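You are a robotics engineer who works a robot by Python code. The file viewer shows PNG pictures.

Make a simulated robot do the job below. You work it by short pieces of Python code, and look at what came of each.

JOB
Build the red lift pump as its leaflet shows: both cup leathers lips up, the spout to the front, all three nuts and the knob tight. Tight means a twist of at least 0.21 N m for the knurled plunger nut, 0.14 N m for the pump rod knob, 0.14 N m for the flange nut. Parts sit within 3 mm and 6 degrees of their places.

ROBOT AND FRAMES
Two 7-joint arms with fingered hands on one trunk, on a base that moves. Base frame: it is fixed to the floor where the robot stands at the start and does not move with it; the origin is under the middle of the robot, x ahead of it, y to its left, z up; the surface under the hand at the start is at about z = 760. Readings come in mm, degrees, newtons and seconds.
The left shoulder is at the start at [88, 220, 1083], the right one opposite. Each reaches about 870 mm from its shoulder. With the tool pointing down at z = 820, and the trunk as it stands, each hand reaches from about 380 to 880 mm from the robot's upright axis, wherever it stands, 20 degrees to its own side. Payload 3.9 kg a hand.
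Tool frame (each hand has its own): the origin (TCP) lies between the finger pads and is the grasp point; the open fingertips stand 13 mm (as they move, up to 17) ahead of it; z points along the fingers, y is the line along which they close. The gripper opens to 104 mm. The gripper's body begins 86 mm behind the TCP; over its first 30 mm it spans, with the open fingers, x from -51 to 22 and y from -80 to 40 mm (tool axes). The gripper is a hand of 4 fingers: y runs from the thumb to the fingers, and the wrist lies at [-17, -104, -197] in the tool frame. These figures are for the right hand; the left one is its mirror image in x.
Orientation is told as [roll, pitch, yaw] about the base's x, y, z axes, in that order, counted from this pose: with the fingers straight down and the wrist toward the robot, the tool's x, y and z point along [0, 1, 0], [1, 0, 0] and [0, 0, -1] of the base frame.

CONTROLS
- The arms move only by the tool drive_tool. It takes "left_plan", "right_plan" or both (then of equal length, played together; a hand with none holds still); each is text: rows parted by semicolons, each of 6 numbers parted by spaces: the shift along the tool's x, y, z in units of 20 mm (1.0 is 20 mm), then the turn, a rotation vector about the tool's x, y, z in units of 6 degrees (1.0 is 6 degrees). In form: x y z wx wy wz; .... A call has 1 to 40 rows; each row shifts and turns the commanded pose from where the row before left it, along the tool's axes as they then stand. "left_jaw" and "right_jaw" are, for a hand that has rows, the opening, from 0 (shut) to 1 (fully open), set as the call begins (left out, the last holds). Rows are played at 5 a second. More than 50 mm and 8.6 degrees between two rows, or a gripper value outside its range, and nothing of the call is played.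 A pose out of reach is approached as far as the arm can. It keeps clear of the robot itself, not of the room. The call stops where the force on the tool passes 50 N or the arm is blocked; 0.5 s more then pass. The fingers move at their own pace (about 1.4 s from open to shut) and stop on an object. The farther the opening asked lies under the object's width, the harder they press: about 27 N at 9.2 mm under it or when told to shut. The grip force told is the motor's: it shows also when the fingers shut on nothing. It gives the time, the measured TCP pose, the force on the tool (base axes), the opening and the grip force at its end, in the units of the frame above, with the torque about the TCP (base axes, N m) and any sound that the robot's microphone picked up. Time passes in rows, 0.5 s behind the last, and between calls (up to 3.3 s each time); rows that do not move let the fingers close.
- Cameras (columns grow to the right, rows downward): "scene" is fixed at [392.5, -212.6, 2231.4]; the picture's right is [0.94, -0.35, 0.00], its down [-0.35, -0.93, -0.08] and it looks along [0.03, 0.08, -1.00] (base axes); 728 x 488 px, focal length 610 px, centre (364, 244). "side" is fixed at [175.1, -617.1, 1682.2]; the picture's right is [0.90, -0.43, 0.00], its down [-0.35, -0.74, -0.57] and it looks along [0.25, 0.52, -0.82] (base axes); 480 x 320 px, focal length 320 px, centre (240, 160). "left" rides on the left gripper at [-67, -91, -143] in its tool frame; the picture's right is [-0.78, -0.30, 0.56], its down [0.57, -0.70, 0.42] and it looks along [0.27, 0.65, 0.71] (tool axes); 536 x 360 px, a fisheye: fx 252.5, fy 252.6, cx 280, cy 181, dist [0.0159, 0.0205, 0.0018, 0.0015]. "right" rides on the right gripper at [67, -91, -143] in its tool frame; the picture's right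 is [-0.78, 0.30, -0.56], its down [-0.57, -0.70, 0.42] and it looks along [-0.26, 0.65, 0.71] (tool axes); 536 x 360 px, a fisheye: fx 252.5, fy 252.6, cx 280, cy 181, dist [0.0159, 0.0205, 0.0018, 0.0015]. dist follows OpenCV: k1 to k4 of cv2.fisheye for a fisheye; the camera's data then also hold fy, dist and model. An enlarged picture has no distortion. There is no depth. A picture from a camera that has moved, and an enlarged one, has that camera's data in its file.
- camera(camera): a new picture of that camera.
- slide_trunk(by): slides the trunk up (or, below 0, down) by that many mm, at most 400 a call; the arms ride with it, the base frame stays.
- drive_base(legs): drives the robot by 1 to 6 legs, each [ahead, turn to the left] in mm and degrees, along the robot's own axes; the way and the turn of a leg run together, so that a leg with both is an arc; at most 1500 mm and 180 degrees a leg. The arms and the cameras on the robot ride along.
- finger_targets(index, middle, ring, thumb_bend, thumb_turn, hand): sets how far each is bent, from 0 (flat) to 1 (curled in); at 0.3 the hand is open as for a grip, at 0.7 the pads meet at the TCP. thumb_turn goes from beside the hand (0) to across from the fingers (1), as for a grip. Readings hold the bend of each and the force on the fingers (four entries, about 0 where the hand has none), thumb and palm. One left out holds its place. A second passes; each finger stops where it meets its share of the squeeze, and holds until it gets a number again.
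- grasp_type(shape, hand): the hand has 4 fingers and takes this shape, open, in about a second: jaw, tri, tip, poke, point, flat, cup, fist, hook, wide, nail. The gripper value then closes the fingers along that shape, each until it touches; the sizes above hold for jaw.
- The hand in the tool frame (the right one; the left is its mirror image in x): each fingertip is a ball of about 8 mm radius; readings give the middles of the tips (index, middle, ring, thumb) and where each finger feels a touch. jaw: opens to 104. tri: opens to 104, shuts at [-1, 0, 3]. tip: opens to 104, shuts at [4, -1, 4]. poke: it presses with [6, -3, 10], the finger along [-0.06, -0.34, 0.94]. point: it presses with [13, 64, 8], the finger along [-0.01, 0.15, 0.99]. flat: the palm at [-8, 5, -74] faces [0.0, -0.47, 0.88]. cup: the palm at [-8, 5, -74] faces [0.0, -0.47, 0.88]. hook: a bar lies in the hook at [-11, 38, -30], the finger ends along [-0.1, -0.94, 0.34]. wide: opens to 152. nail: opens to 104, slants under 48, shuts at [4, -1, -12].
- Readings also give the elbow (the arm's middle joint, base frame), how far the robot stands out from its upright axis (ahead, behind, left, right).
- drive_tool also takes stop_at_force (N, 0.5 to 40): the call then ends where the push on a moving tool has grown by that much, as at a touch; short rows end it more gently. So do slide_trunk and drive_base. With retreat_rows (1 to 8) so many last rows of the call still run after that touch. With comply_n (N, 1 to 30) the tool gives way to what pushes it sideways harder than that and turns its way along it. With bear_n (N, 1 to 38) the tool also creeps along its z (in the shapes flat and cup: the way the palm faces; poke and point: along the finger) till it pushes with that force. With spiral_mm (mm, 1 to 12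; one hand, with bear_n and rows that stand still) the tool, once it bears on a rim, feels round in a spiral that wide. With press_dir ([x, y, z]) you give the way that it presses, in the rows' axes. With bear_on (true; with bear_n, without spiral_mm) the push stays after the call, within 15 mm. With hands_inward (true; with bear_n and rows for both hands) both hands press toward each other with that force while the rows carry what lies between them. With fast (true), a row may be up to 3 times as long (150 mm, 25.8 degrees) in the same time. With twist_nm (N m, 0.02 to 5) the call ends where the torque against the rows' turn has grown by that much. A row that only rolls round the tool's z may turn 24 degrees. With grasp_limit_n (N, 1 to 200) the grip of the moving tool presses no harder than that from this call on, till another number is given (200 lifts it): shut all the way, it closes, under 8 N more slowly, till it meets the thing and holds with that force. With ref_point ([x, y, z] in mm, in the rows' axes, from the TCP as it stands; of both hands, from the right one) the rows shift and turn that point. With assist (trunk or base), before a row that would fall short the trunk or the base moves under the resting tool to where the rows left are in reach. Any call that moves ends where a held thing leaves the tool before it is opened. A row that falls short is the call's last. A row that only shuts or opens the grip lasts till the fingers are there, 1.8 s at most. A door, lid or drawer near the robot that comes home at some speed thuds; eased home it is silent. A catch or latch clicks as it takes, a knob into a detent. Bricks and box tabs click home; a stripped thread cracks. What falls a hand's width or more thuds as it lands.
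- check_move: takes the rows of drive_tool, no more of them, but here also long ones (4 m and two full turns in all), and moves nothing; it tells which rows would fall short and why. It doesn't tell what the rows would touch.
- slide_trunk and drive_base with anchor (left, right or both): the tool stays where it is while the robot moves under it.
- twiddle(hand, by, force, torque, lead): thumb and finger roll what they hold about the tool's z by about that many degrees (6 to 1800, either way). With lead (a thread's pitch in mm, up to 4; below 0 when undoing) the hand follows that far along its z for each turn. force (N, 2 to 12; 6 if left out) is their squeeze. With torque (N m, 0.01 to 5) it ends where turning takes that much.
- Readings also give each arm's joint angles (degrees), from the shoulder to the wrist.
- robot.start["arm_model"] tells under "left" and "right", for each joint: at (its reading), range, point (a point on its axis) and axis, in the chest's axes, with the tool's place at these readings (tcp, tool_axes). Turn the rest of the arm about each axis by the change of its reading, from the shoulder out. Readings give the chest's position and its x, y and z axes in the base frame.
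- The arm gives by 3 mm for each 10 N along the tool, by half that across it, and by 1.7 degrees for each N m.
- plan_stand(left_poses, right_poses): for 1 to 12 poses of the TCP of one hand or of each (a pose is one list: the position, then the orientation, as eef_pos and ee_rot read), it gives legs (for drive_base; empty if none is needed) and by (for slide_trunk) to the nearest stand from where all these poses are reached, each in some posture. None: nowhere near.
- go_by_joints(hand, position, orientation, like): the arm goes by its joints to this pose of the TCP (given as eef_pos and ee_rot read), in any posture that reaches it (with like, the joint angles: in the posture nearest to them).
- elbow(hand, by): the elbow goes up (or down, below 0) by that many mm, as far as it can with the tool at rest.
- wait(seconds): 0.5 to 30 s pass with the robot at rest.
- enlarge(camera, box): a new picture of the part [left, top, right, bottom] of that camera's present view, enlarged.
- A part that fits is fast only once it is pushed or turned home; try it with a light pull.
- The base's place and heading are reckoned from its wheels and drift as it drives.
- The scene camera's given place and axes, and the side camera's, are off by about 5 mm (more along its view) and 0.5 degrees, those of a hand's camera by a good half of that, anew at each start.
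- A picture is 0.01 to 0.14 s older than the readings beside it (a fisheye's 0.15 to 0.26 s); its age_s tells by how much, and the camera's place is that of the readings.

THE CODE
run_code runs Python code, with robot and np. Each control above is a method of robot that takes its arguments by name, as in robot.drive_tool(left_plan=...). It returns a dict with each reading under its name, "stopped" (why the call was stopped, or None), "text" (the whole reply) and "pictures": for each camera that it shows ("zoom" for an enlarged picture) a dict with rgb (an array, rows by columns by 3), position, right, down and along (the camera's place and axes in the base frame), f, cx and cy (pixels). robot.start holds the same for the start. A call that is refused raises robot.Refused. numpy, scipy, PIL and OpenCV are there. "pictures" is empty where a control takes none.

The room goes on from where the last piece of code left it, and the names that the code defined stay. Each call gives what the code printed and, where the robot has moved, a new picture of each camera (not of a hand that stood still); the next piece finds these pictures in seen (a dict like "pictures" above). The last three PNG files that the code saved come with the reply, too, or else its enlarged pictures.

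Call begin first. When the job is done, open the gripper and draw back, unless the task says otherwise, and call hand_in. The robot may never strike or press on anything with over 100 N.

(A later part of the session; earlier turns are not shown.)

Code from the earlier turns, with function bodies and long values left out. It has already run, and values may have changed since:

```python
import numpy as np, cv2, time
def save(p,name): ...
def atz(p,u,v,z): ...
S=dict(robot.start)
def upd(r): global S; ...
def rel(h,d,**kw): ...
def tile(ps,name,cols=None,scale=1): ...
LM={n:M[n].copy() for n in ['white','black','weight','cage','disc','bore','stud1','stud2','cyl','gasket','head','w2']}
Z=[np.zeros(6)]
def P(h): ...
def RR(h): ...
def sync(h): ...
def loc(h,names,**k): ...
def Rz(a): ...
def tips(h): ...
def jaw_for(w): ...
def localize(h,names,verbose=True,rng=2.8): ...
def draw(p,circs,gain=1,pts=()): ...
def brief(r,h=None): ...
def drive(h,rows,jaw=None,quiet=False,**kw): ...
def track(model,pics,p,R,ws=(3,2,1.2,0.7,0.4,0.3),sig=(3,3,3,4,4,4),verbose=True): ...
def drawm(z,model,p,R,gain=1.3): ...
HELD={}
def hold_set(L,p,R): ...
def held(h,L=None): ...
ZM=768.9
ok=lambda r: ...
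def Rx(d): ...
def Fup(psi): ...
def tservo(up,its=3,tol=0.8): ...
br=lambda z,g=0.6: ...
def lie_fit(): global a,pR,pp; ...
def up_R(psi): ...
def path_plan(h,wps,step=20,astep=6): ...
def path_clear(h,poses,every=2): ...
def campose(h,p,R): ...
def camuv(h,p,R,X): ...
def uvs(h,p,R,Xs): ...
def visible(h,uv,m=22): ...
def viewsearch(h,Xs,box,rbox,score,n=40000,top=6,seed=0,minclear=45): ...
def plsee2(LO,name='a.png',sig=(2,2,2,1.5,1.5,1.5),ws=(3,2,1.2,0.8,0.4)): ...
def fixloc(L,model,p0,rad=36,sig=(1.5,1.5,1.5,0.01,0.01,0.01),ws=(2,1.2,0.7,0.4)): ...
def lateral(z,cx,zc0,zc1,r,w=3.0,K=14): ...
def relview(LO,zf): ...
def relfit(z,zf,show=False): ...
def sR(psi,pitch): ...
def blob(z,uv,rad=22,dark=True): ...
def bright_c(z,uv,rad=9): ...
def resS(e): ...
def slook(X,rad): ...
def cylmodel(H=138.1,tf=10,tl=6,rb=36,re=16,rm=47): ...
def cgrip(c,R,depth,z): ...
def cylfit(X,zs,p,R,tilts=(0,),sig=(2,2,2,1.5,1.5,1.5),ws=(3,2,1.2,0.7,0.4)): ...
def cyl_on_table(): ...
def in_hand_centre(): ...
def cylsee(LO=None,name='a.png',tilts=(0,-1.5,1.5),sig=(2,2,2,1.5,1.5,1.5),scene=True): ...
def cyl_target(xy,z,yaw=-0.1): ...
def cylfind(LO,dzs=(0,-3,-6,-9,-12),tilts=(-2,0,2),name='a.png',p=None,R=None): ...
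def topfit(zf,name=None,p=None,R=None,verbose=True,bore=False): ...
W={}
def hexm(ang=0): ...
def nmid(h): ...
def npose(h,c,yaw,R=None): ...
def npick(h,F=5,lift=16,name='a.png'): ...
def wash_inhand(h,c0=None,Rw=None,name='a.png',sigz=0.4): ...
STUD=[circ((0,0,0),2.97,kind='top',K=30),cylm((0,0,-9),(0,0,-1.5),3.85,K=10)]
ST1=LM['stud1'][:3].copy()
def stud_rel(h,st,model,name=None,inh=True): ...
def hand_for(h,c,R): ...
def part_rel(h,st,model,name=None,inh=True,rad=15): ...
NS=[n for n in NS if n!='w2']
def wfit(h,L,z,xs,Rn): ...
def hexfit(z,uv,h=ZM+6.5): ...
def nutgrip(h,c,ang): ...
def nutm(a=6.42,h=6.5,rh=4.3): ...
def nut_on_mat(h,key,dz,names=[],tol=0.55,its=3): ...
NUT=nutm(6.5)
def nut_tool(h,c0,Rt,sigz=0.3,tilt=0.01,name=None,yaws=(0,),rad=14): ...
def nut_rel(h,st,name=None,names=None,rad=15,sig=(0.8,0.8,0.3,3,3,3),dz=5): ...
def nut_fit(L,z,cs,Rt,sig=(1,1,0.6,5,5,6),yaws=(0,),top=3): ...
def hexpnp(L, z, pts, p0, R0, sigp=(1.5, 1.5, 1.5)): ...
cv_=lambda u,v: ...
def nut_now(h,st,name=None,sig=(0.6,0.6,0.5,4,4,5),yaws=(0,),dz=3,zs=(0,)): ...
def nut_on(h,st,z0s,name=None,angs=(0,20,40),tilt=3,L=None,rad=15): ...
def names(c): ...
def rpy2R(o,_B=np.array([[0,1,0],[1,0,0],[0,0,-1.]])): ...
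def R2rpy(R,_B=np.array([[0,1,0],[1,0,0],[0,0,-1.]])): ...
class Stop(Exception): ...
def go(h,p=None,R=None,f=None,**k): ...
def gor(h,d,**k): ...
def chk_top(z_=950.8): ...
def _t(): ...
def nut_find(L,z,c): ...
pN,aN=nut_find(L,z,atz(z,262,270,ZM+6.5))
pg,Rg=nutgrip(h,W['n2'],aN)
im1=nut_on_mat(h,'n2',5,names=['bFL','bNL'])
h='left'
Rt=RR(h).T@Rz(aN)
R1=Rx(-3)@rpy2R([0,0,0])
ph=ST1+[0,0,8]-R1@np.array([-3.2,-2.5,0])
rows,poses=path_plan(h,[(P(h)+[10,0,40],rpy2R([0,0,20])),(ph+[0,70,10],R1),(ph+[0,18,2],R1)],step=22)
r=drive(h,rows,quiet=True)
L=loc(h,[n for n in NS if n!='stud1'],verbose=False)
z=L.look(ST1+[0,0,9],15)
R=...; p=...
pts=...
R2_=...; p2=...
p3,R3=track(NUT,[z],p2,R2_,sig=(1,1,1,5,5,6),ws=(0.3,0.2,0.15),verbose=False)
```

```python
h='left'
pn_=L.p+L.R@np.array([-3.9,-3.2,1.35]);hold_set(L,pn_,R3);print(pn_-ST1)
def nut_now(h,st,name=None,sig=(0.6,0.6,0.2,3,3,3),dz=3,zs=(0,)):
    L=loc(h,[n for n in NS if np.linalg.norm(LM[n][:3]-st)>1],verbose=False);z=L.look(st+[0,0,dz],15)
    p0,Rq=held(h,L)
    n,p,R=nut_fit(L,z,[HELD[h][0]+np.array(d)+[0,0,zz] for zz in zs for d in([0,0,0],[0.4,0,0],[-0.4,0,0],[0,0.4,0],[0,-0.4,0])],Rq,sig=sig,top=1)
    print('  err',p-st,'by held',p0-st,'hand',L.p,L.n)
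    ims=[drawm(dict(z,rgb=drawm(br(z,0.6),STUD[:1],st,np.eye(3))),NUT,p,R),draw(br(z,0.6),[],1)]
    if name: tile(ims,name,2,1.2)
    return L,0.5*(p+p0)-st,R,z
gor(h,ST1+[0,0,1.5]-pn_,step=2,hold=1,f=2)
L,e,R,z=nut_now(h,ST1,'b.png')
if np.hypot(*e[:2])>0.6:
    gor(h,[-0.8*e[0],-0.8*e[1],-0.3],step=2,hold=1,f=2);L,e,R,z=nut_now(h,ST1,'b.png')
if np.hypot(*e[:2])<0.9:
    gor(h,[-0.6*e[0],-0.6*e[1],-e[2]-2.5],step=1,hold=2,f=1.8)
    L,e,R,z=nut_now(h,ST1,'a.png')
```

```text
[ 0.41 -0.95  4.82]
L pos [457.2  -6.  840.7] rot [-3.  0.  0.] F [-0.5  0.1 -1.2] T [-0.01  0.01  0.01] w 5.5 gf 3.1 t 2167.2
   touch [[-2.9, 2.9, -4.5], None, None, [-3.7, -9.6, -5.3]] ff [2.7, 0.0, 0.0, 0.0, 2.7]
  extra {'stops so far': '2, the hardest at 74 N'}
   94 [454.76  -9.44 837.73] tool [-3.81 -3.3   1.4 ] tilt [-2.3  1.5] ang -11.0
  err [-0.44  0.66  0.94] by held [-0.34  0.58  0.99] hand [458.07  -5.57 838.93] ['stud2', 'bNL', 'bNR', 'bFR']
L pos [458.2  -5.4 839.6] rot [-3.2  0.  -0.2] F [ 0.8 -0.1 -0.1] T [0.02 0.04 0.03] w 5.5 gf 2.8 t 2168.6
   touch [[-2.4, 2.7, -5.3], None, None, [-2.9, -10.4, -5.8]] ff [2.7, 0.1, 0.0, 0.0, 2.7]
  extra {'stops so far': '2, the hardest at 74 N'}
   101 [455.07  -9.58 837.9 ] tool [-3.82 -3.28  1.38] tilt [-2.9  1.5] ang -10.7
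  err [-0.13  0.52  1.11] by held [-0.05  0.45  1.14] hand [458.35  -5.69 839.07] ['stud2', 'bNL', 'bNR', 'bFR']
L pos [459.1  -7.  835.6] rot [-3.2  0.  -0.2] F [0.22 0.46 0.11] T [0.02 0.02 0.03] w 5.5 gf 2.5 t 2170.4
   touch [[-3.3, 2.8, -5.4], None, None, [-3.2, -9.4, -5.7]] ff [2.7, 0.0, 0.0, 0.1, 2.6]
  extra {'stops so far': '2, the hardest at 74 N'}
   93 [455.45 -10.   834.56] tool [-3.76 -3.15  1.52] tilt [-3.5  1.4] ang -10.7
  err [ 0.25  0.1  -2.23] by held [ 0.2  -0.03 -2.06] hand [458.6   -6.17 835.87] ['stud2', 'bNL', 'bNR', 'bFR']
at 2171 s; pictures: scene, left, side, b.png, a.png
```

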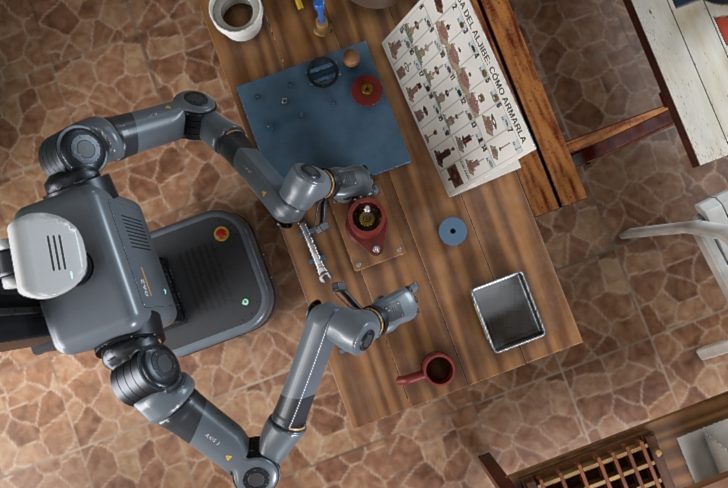

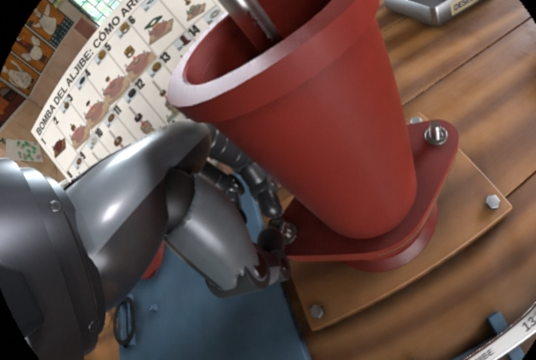

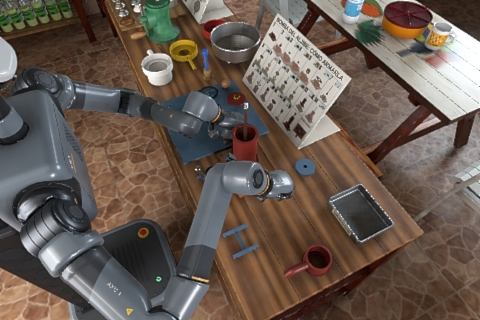

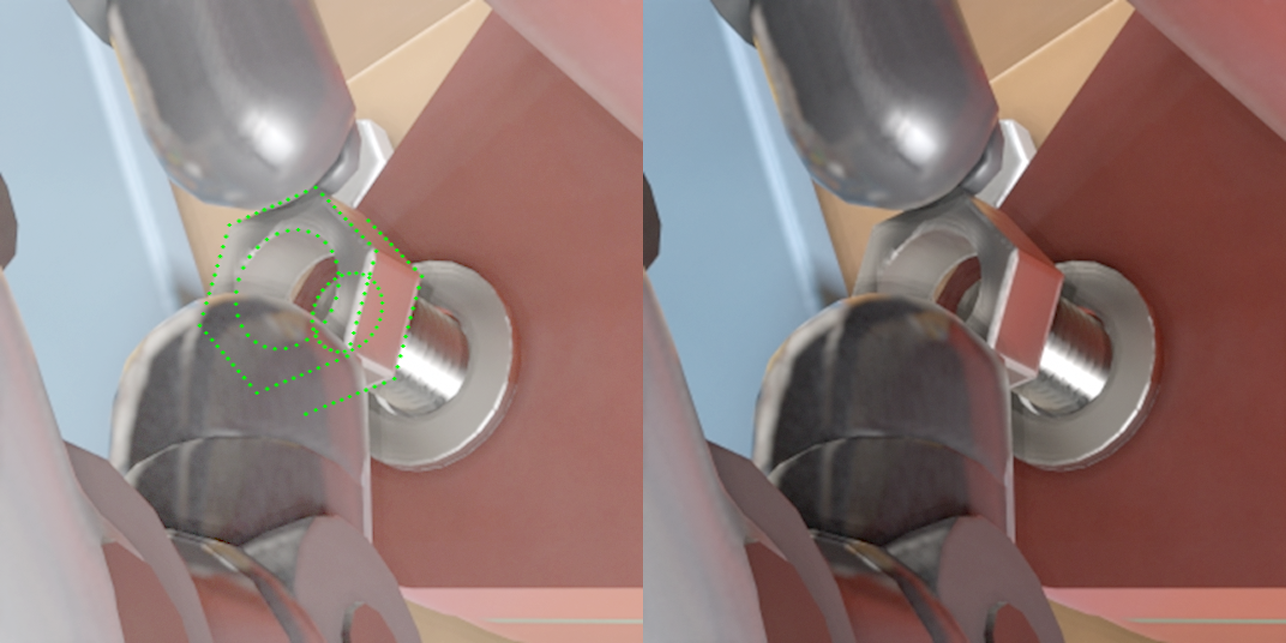

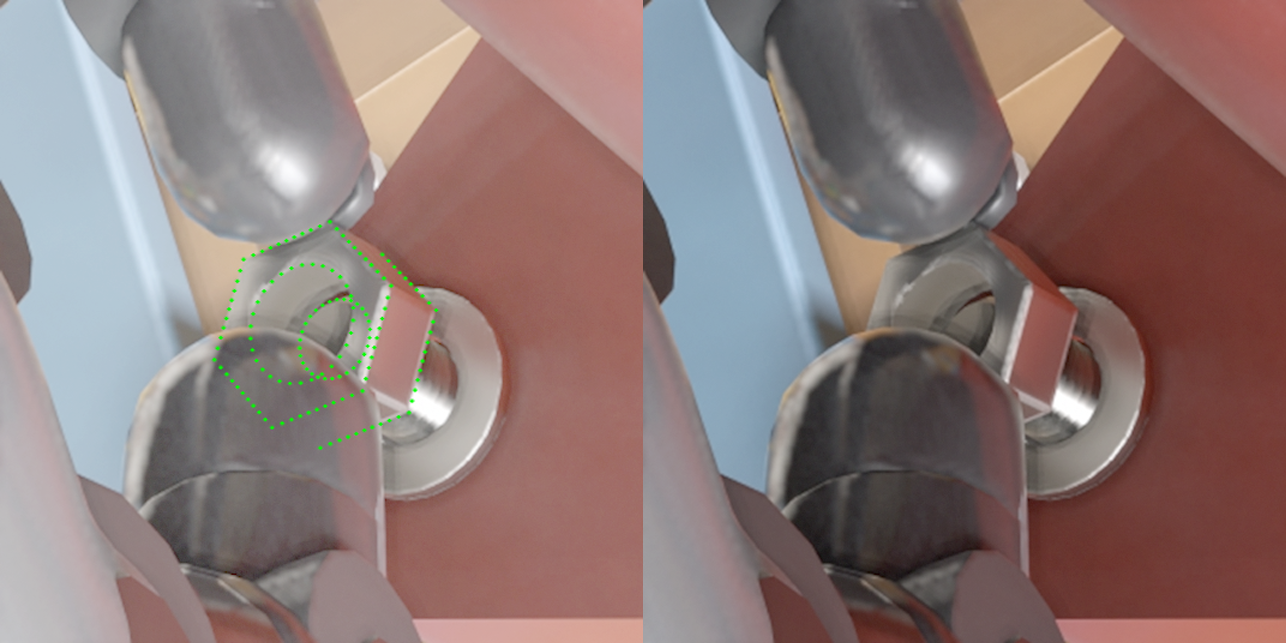

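```python
h='left'
print({k:S[k] for k in S if 'sound' in k.lower() or 'mic' in k.lower() or 'heard' in k.lower()}, [k for k in S][-8:])
r=rel(h,[-0.2,0,-5.5],step=0.8,hold=3,quiet=True,stop_at_force=1.8);brief(r,h)
L,p,R,ims=nut_on(h,ST1,(828,829.2,830.4,831.6),'a.png',angs=(-10,))
```

```text
{} ['stopped in row 13 (left hand)', 'stopped in row 7 (right hand)', 'stopped in row 2 (right hand)', 'stopped in row 1 (right hand)', 'stopped in row 3 (right hand)', 'stopped in row 9 (right hand)', 'stopped in row 5 (right hand)', 'stopped in row 10 (right hand)']
L pos [458.6  -7.7 829.5] rot [-3.2  0.  -0.2] F [0.16 0.15 0.08] T [-0.02  0.    0.01] w 5.5 gf 2.6 t 2173.2
   touch [[-3.3, 3.2, -5.0], None, None, [-2.1, -9.6, -5.4]] ff [2.8, 0.0, 0.0, 0.0, 2.9]
  extra {'stops so far': '2, the hardest at 74 N'}
   85 [455.25 -10.54 827.94] tool [-3.32 -3.63  1.47] tilt [ 4.5 -0.2] ang 53.2
   80 [455.2  -10.37 828.15] tool [-3.17 -3.68  1.26] tilt [ 4.8 -1.8] ang 50.3
at 2174 s; pictures: scene, left, side, a.png
```

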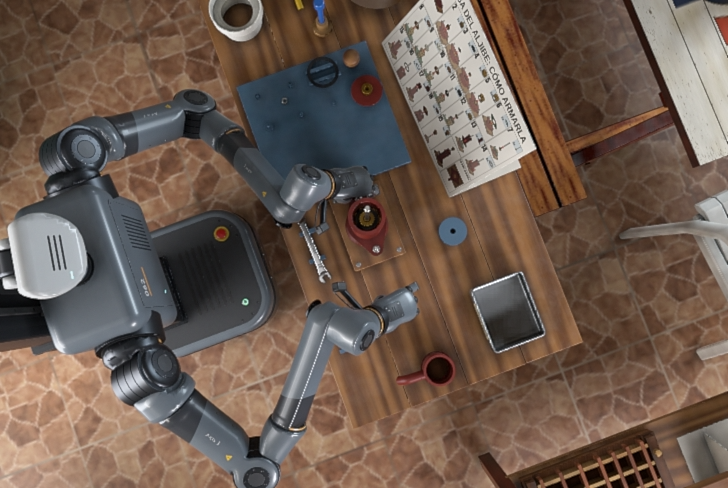

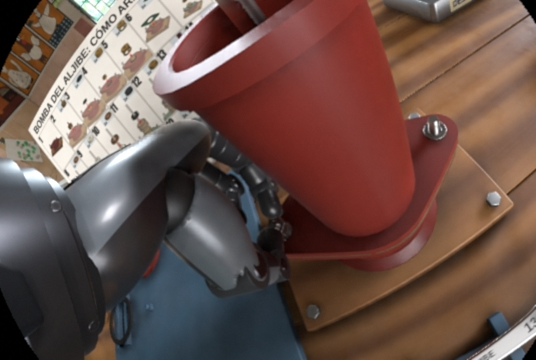

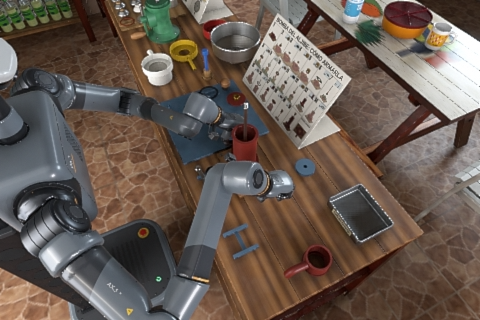

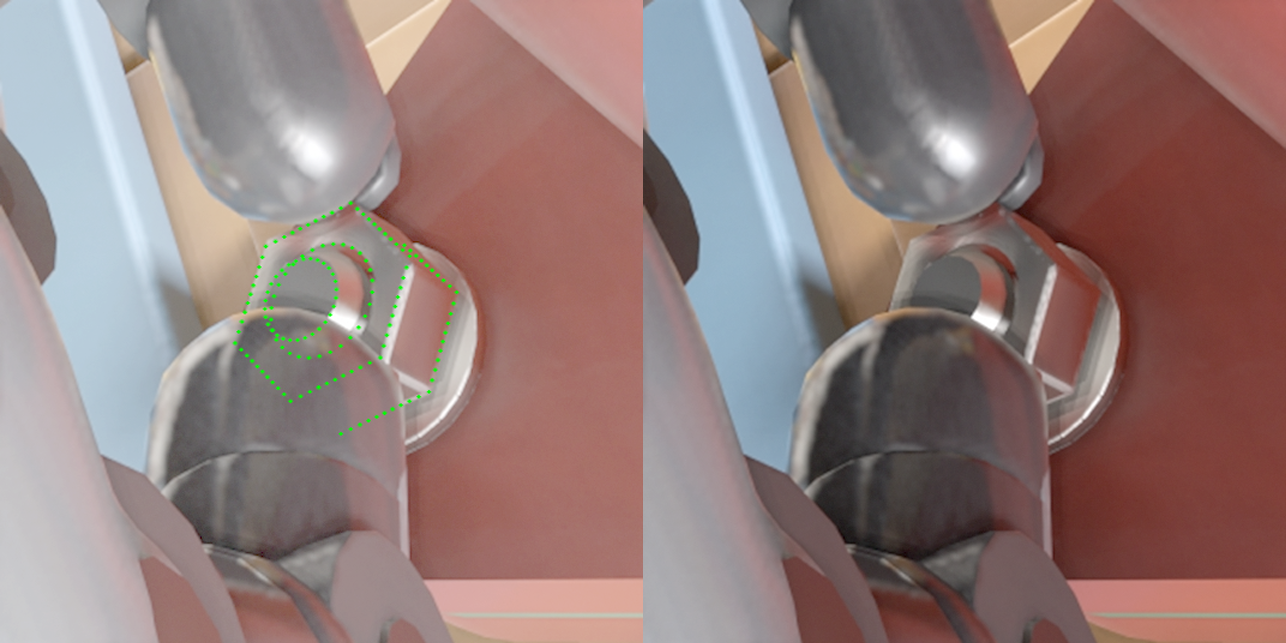

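```python
h='left'
r=drive(h,Z*5,jaw=jaw_for(24),grasp_limit_n=200,quiet=True);print(r['text'][-400:])
L,p,R,ims=nut_on(h,ST1,(825.2,826.6,828,829.4),'a.png',angs=(-9,10,30))
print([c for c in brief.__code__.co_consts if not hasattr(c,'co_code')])
```

```text
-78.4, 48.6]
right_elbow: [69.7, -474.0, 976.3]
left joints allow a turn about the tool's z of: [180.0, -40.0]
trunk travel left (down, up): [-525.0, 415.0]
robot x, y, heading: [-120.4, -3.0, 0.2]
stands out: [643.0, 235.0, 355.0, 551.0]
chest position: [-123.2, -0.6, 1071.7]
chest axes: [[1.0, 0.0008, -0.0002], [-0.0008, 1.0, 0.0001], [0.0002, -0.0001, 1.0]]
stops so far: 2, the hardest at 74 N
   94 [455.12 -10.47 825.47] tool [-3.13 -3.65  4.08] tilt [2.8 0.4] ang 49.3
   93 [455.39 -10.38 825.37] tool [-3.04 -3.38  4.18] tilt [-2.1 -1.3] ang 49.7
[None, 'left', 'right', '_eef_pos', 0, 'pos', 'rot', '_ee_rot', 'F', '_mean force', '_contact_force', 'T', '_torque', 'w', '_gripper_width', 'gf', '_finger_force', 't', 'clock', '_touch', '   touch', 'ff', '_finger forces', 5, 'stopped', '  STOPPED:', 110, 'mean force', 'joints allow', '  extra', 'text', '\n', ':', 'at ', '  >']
at 2176 s; pictures: scene, left, side, a.png
```

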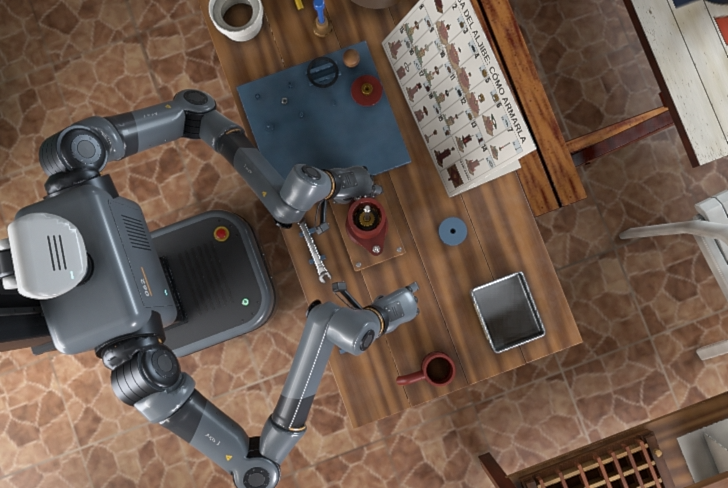

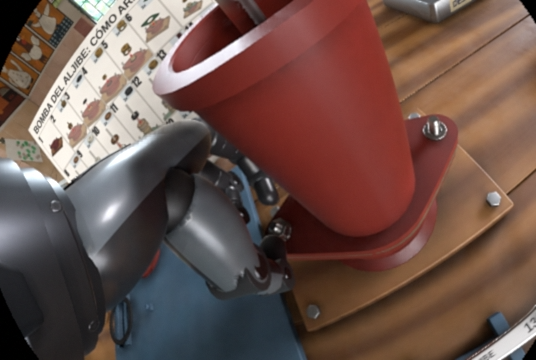

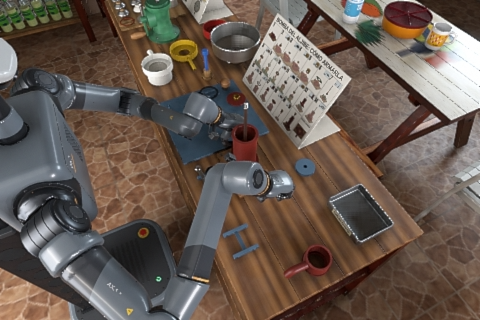

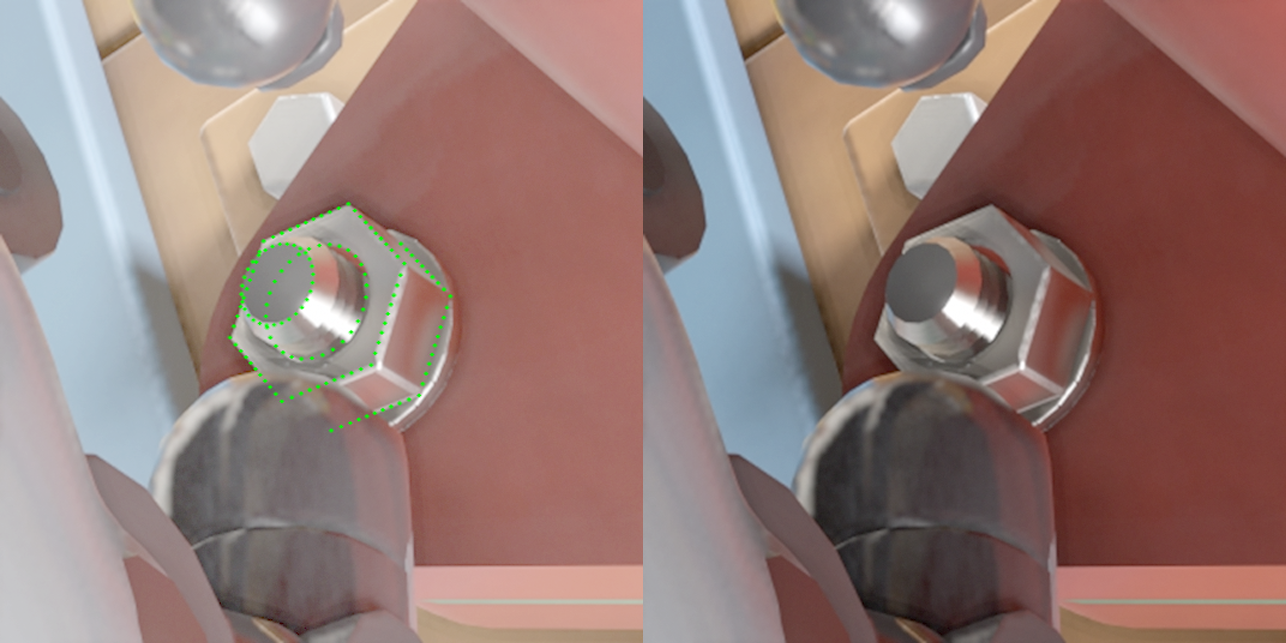

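```python
h='left'
R1=Rx(-1.5)@rpy2R([0,0,0])
gor(h,[0,2,20],step=8,f=3)
go(h,P(h)+[0,35,22],R1,step=12,f=5)
assert S['left_eef_pos'][2]>865 and S['left_eef_pos'][1]>25
r=robot.grasp_type(shape='tip',hand=h);upd(r)
for w in(24,17,13,9):
    r=drive(h,Z*5,jaw=jaw_for(w),quiet=True);print(w,S['left_gripper_width'],tips(h)[[0,3]].tolist())
r=drive(h,Z*4,jaw=jaw_for(22),quiet=True)
X=localize(h,[],verbose=False);z=X.look(X.p+X.R@[-4,-1,3],25);save(draw(br(z,0.6),[],1),'a.png')
```

```text
L pos [458.1  -6.1 850.6] rot [-3.2  0.  -0.2] F [ 0.2 -0.5 -0.1] T [ 0.01 -0.02  0.01] w 23.2 gf 0.1 t 2177.3
  extra {'stops so far': '2, the hardest at 74 N'}
L pos [458.   30.  873.5] rot [-1.4 -0.1  0. ] F [0.4 0.4 0.1] T [-0.03 -0.01  0.01] w 23.2 gf 0.1 t 2179.4
  extra {'stops so far': '2, the hardest at 74 N'}
24 22.3 [[-7.8, 19.0, 4.3], [0.7, -21.6, 2.6]]
17 17.4 [[-7.5, 15.2, 4.0], [-0.2, -16.7, 2.6]]
13 13.1 [[-7.8, 14.2, 4.2], [0.1, -15.3, 3.1]]
9 7.9 [[-7.1, 11.2, 3.5], [-0.1, -12.8, 3.5]]
at 2189 s; pictures: scene, left, side, a.png
```

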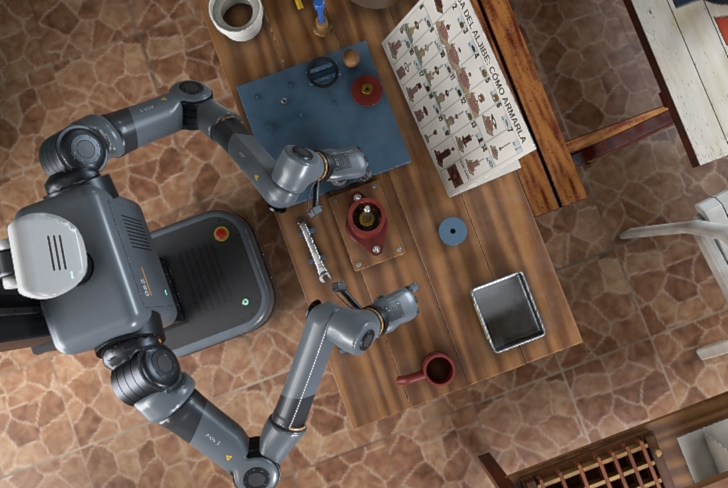

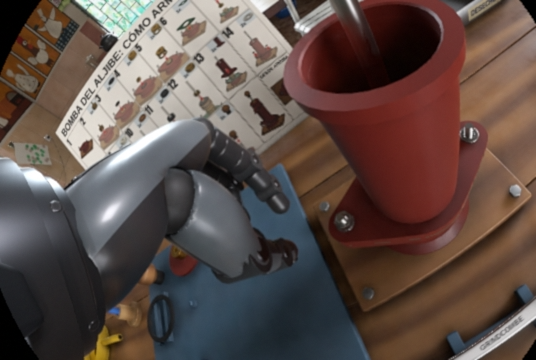

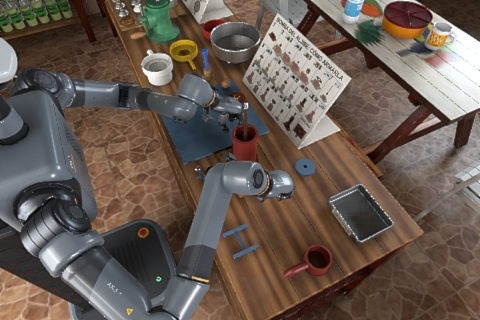

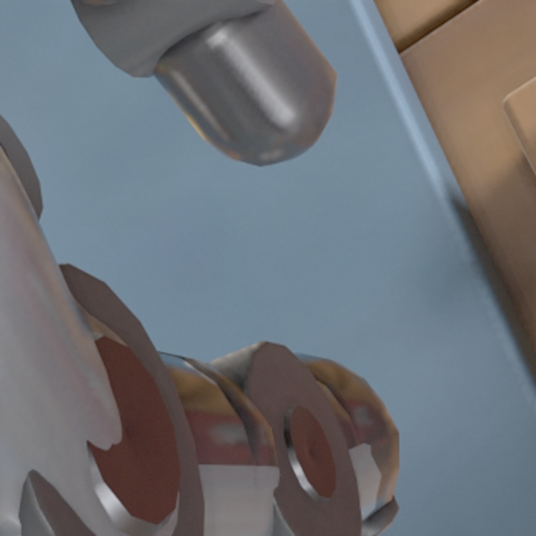

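```python
h='left'
TIPC=np.array([-4.0,-0.2,3.6])
def tipc(h): return TIPC*[1 if h=='left' else -1,1,1]
def to_tip(h,st,zc,R,tol=0.6,its=3,f=3):
    for i in range(its):
        L=loc(h,[n for n in NS if np.linalg.norm(LM[n][:3]-st)>1],verbose=False)
        e=np.r_[st[:2],zc]-(L.p+L.R@tipc(h));print('   e',e)
        if np.hypot(*e[:2])<tol and abs(e[2])<0.8: break
        gor(h,e*0.85,step=3,hold=2,f=f)
    return L
go(h,np.r_[ST1[:2],852]-R1@tipc(h),R1,step=8,hold=1,f=3)
go(h,np.r_[ST1[:2],835]-R1@tipc(h),R1,step=5,hold=1,f=3)
L=to_tip(h,ST1,833.5,R1)
r=rel(h,[0,0,-4],step=0.7,hold=1,quiet=True,stop_at_force=1.5);brief(r,h)
L=loc(h,[n for n in NS if n!='stud1'],verbose=False);print(L.p+L.R@tipc(h))
z=L.look(ST1+[0,0,-8],22);save(draw(br(z,0.6),[],1),'a.png')
```

```text
L pos [457.4  -6.8 854.5] rot [-1.4 -0.1  0. ] F [-0.1  0.4 -0.1] T [-0.01 -0.02 -0.03] w 20.5 gf 0.1 t 2191.4
  extra {'stops so far': '2, the hardest at 74 N'}
L pos [455.2  -5.7 839.2] rot [-1.4  0.   0. ] F [ 0.1 -0.2  0.4] T [0.01 0.   0.01] w 20.5 gf 0.2 t 2192.7
  extra {'stops so far': '2, the hardest at 74 N'}
   e [-0.46 -0.25 -0.3 ]
L pos [454.8  -5.7 839. ] rot [-1.4 -0.1  0. ] F [ 0.  -0.2  0.5] T [ 0.   -0.01  0.02] w 20.4 gf 0.2 t 2194.5
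   touch [[-10.8, 18.4, 13.1], None, None, None] ff [1.1, 0.1, 0.1, 0.1, 0.1]
  STOPPED: stopped in row 4 (left hand): the force on the tool changed by as much as was asked; the commanded pose now li
  extra {'stops so far': '2, the hardest at 74 N'}
L pos [454.8  -5.7 839. ] rot [-1.4 -0.1  0. ] F [ 0.  -0.2  0.5] T [ 0.   -0.01  0.02] w 20.4 gf 0.2 t 2194.5
   touch [[-10.8, 18.4, 13.1], None, None, None] ff [1.1, 0.1, 0.1, 0.1, 0.1]
  STOPPED: stopped in row 4 (left hand): the force on the tool changed by as much as was asked; the commanded pose now li
  extra {'stops so far': '2, the hardest at 74 N'}
[454.86  -9.67 833.48]
at 2195 s; pictures: scene, left, side, a.png
```

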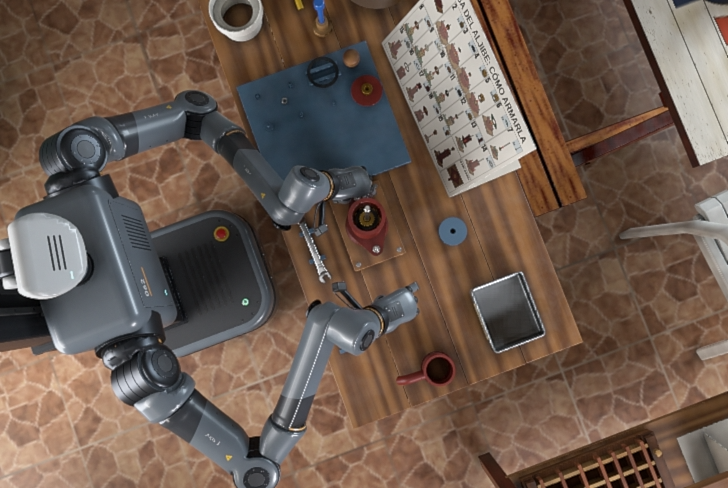

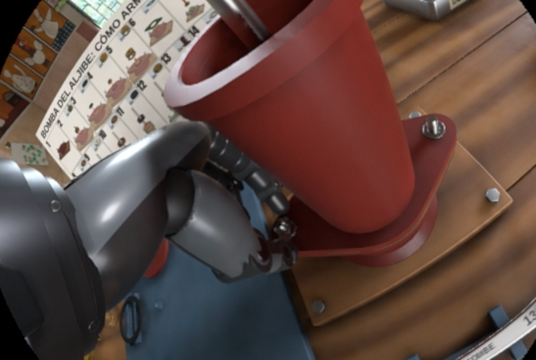

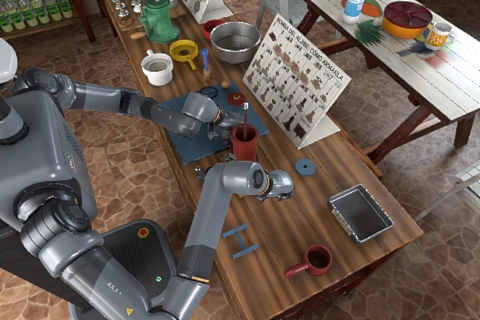

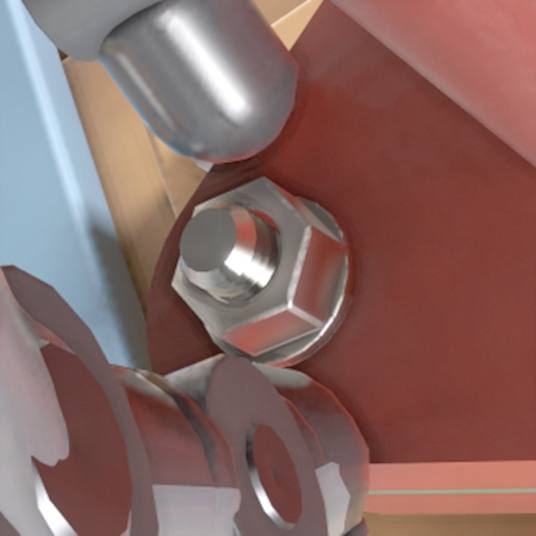

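```python
h='left'
r=drive(h,Z*8,jaw=jaw_for(6),grasp_limit_n=4,quiet=True);brief(r,h);print(tips(h)[[0,3]].tolist())
L=loc(h,[n for n in NS if n!='stud1'],verbose=False);z0=L.look(ST1+[0,0,-8],20)
r=robot.twiddle(hand=h,by=90,force=5,torque=0.08);upd(r);sync(h);print(r['text'][:900]);print(r['text'][-500:])
L,p,R,ims=nut_on(h,ST1,(825.2,826.6),None,angs=(0,20,40),rad=20)
tile([draw(br(z0,0.6),[],1),ims[0],ims[1]],'a.png',3,0.9)
```

```text
L pos [455.7  -5.8 836.7] rot [-1.4 -0.1  0. ] F [ 1.   -0.35  0.87] T [-0.02 -0.04 -0.01] w 7.8 gf 2.6 t 2197.7
   touch [[-5.5, 5.2, 5.0], None, None, [-1.8, -6.8, 5.3]] ff [2.6, 0.1, 0.1, 0.0, 1.6]
  extra {'stops so far': '2, the hardest at 74 N'}
[[-6.9, 8.4, 3.9], [-0.4, -10.7, 1.7]]
clock: 2214.4
left_eef_pos: [454.2, -8.5, 845.2]
left_ee_rot: [-2.5, 0.2, -0.1]
left_contact_force: [-1.2, -1.0, 2.2]
left_mean force: [-0.62, -1.12, 2.06]
left_torque: [-0.03, 0.03, 0.0]
left_gripper_width: 0.4
left_finger_force: 4.7
left_shape: tip
left_bend: [0.71, 0.99, 1.0, 0.71, 1.0]
left_finger forces: [3.3, 0.0, 0.0, 0.0, 3.1, 0.0]
left_fingertips: [[-7.0, 2.5, 2.9], [11.3, -2.9, -55.3], [30.1, -5.9, -62.3], [-0.2, -6.2, 1.7]]
left_touch: [[-2.6, 2.9, 8.1], -, -, [-0.7, -2.6, 7.1]]
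left_joint angles: [43.8, 21.6, -45.7, 107.2, 17.8, -95.7, 61.8]
left_elbow: [175.6, 277.6, 889.5]
right_eef_pos: [449.8, -260.7, 886.0]
right_ee_rot: [2.0, 0.3, 0.1]
right_contact_force: [-0.6, 1.2, -0.9]
right_mean force: [0.12, -0.09, -0.01]
right_torque: [-0.01, 0.03, -0.01]
right_gripper_width: 24.6
right_finger_force: 0.1
right_shape: nail
right_bend: [0.71, 0.93, 0.95, 0.5, 1.0]
right_finger for
, [-30.0, -7.6, -53.6], [0.5, -21.2, -13.5]]
right_joint angles: [26.7, 66.0, -22.4, 123.1, 49.5, -78.4, 48.6]
right_elbow: [69.7, -474.0, 976.3]
trunk travel left (down, up): [-525.0, 415.0]
robot x, y, heading: [-120.4, -3.0, 0.3]
stands out: [636.0, 235.0, 347.0, 551.0]
chest position: [-123.6, -0.7, 1071.7]
chest axes: [[1.0, 0.0009, 0.0003], [-0.0009, 1.0, 0.0002], [-0.0003, -0.0002, 1.0]]
stops so far: 2, the hardest at 74 N
fingers rolled: 40.0
strokes: 1
stopped: the grip shut on nothing
   63 [455.19 -10.1  824.96] tool [-0.73  0.42 20.23] tilt [ 0.1 -2.4] ang 50.6
   55 [455.06  -9.84 825.55] tool [-0.5   0.28 19.63] tilt [ 4.6 -4.6] ang 11.4
at 2215 s; pictures: scene, left, side, a.png
```

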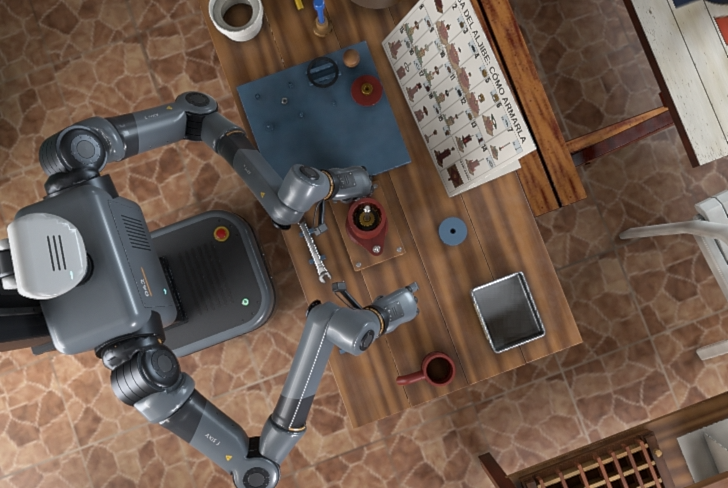

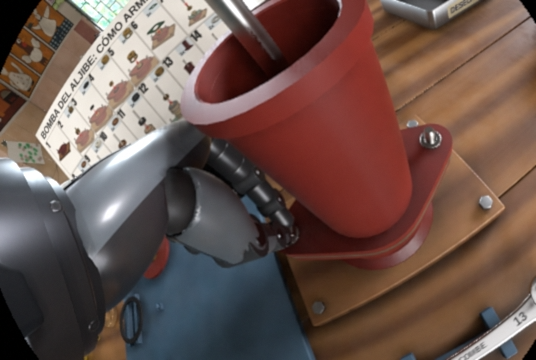

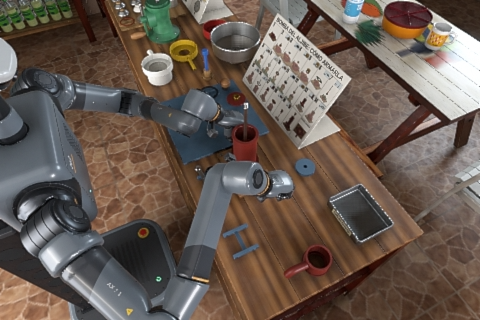

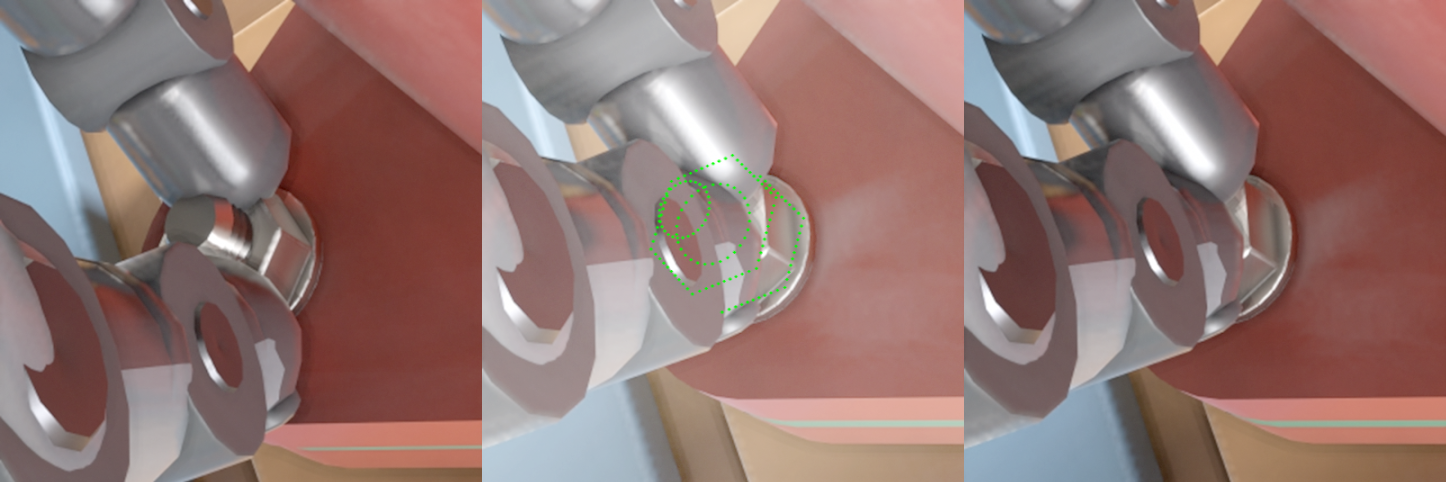

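```python
h='left'
print([k for k in S][-8:])
r=drive(h,Z*5,jaw=jaw_for(24),grasp_limit_n=200,quiet=True);brief(r,h);sync(h)
gor(h,[0,2,14],step=8,f=3)
go(h,[458,30,876],R1,step=12,f=5)
L=loc(h,[n for n in NS if n!='stud1'],verbose=False)
L,p,R,ims=nut_on(h,ST1,(825.2,),'a.png',angs=(0,15,30,45),L=L,tilt=0.5)
aS=np.degrees(np.arctan2(R[1,0],R[0,0]))%60
assert S['left_eef_pos'][2]>865 and S['left_eef_pos'][1]>25
r=robot.grasp_type(shape='nail',hand=h);upd(r)
r=drive(h,Z*6,jaw=jaw_for(22),quiet=True);brief(r,h)
chk_top();
```

```text
['stopped in row 2 (right hand)', 'stopped in row 1 (right hand)', 'stopped in row 3 (right hand)', 'stopped in row 9 (right hand)', 'stopped in row 5 (right hand)', 'stopped in row 10 (right hand)', 'fingers rolled', 'strokes']
L pos [454.3  -9.9 845.5] rot [-2.5  0.2 -0.2] F [-0.4  -0.23  0.87] T [ 0.    0.01 -0.02] w 24.6 gf 0.1 t 2217.1
  extra {'stops so far': '2, the hardest at 74 N'}
L pos [454.8  -7.8 859.7] rot [-2.5  0.3 -0.2] F [ 0.3  0.2 -0.1] T [-0.02  0.   -0.04] w 24.6 gf 0.0 t 2218.1
  extra {'stops so far': '2, the hardest at 74 N'}
L pos [459.   29.9 875.2] rot [-1.5  0.  -0.3] F [-0.3 -0.7 -0.4] T [ 0.01 -0.02  0.  ] w 24.6 gf 0.0 t 2220.2
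  extra {'stops so far': '2, the hardest at 74 N'}
   98 [454.68 -10.02 825.27] tool [-39.52  -3.48  50.15] tilt [-0.6 -0.4] ang 12.8
   97 [454.62 -10.03 825.39] tool [-39.53  -3.54  50.03] tilt [-0.6 -0.6] ang 13.1
L pos [459.2  29.7 875.3] rot [-1.5  0.  -0.3] F [0.08 0.15 0.05] T [-0.01  0.01  0.01] w 21.8 gf 0.0 t 2224.5
  extra {'stops so far': '2, the hardest at 74 N'}
top [454.3  -74.22 950.83] 150
rod [ 454.37  -72.75 1078.5 ] 13
at 2225 s; pictures: scene, left, side, a.png
```

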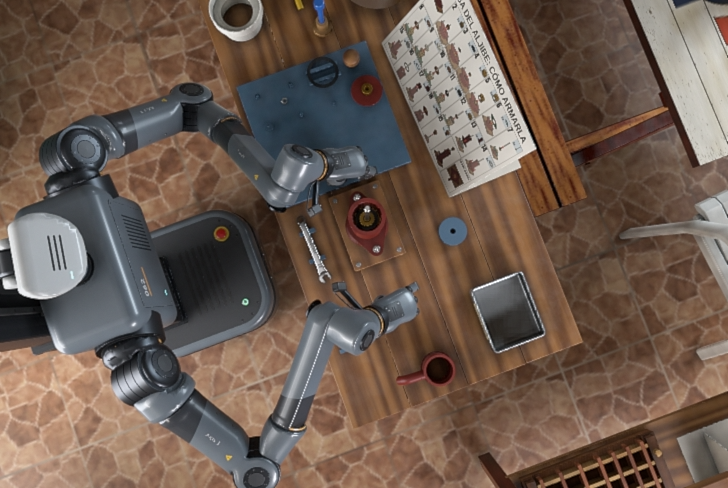

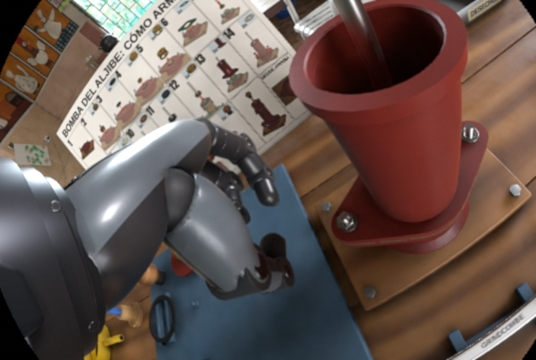

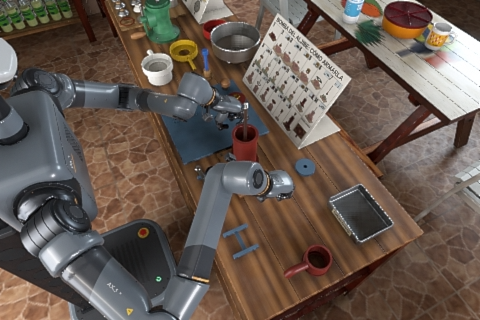

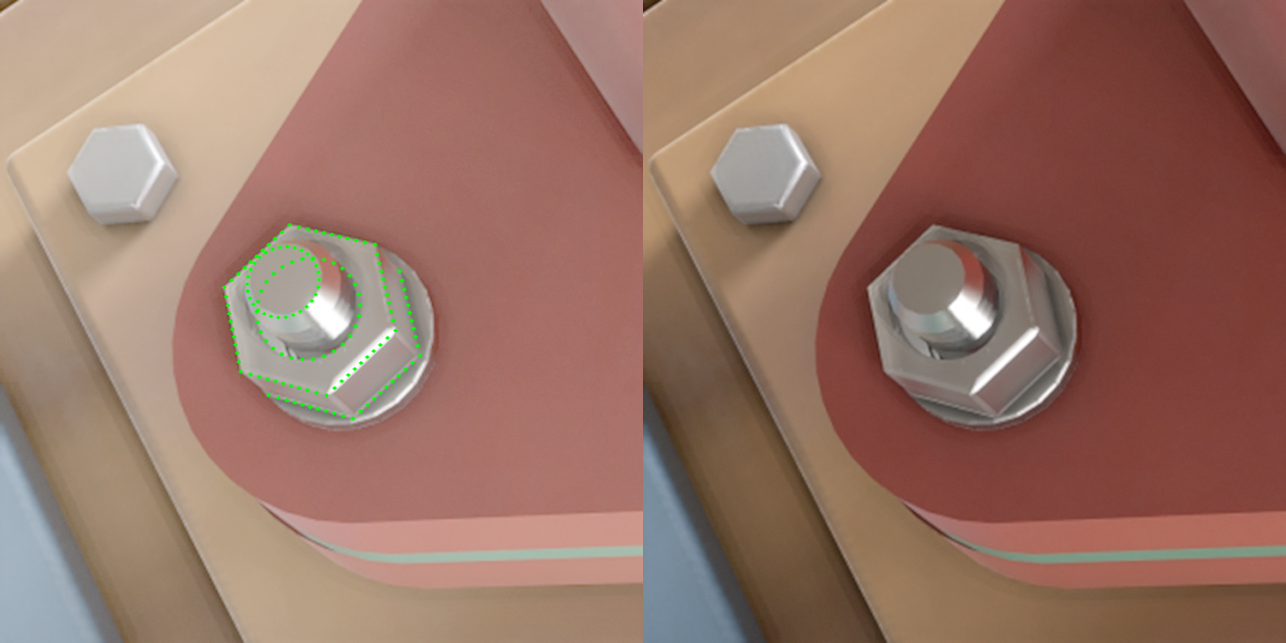

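```python
h='left'
Rq_=Rx(-3)@rpy2R([0,0,12])
def to_pt(h,st,zc,ct,tol=0.6,its=3,f=3):
    for i in range(its):
        L=loc(h,[n for n in NS if np.linalg.norm(LM[n][:3]-st)>1],verbose=False)
        e=np.r_[st[:2],zc]-(L.p+L.R@np.array(ct));print('   e',e)
        if np.hypot(*e[:2])<tol and abs(e[2])<0.6: break
        gor(h,e*0.85,step=3,hold=2,f=f)
    return L
ct=np.array([-3.7,-2.8,0.6])
go(h,np.r_[ST1[:2],843]-Rq_@ct,Rq_,step=8,hold=1,f=3)
go(h,np.r_[ST1[:2],826.5]-Rq_@ct,Rq_,step=5,hold=1,f=3)
L=to_pt(h,ST1,825.3,ct)
r=drive(h,Z*12,jaw=0,grasp_limit_n=3,quiet=True);brief(r,h)
L,p,R,ims0=nut_on(h,ST1,(825.2,),None,angs=(0,15,30,45))
r=rel(h,[0,0,4.6],step=0.6,hold=4,quiet=True,stop_at_force=1.8);brief(r,h)
L,p,R,ims=nut_on(h,ST1,(825.2,827,828.5,830),None,angs=(0,15))
tile([ims0[0],ims[0],ims[1]],'a.png',3,0.9)
```

```text
L pos [456.2  -6.5 843.6] rot [-2.9  0.4 12.2] F [ 0.  -0.1 -0.5] T [0.01 0.02 0.  ] w 21.9 gf 0.0 t 2227.5
  extra {'stops so far': '2, the hardest at 74 N'}
L pos [457.2  -4.2 828.2] rot [-2.9  0.4 12.2] F [-0.8  0.1 -0.2] T [-0.01  0.02  0.01] w 21.9 gf 0.1 t 2228.7
  extra {'stops so far': '2, the hardest at 74 N'}
   e [-0.21 -1.   -1.2 ]
L pos [458.   -7.5 826.1] rot [-2.9  0.2 12.2] F [ 0.18  0.13 -0.1 ] T [0. 0. 0.] w 21.9 gf 0.0 t 2229.9
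  extra {'stops so far': '2, the hardest at 74 N'}
   e [ 0.22 -0.08 -0.48]
L pos [457.9  -7.4 826.5] rot [-3.   0.2 12.2] F [ 0.18 -0.04  0.47] T [ 0.   -0.03  0.03] w 5.2 gf 3.3 t 2233.8
   touch [[-3.2, 4.6, -4.8], None, None, [1.3, -8.8, -4.8]] ff [3.1, 0.1, 0.0, 0.0, 3.1]
  extra {'stops so far': '2, the hardest at 74 N'}
   87 [454.89  -9.67 825.21] tool [-3.12 -3.17  1.16] tilt [ 0.1 -0.8] ang 4.0
   78 [455.36 -10.   824.9 ] tool [-3.53 -2.78  1.5 ] tilt [-0.5  2.2] ang 53.2
L pos [457.   -5.7 832.2] rot [-3.   0.2 12.2] F [0.05 0.2  0.  ] T [ 0.    0.   -0.02] w 5.1 gf 3.4 t 2236.9
   touch [[-2.7, 4.0, -3.5], None, None, [1.0, -9.0, -5.1]] ff [2.9, 0.0, 0.0, 0.1, 3.0]
  extra {'stops so far': '2, the hardest at 74 N'}
   93 [454.98  -9.75 829.43] tool [-3.29 -2.79  1.99] tilt [-0.2 -1. ] ang 3.5
   92 [454.93  -9.76 829.48] tool [-3.3  -2.84  1.93] tilt [ 0.1 -1.1] ang 3.4
at 2237 s; pictures: scene, left, side, a.png
```

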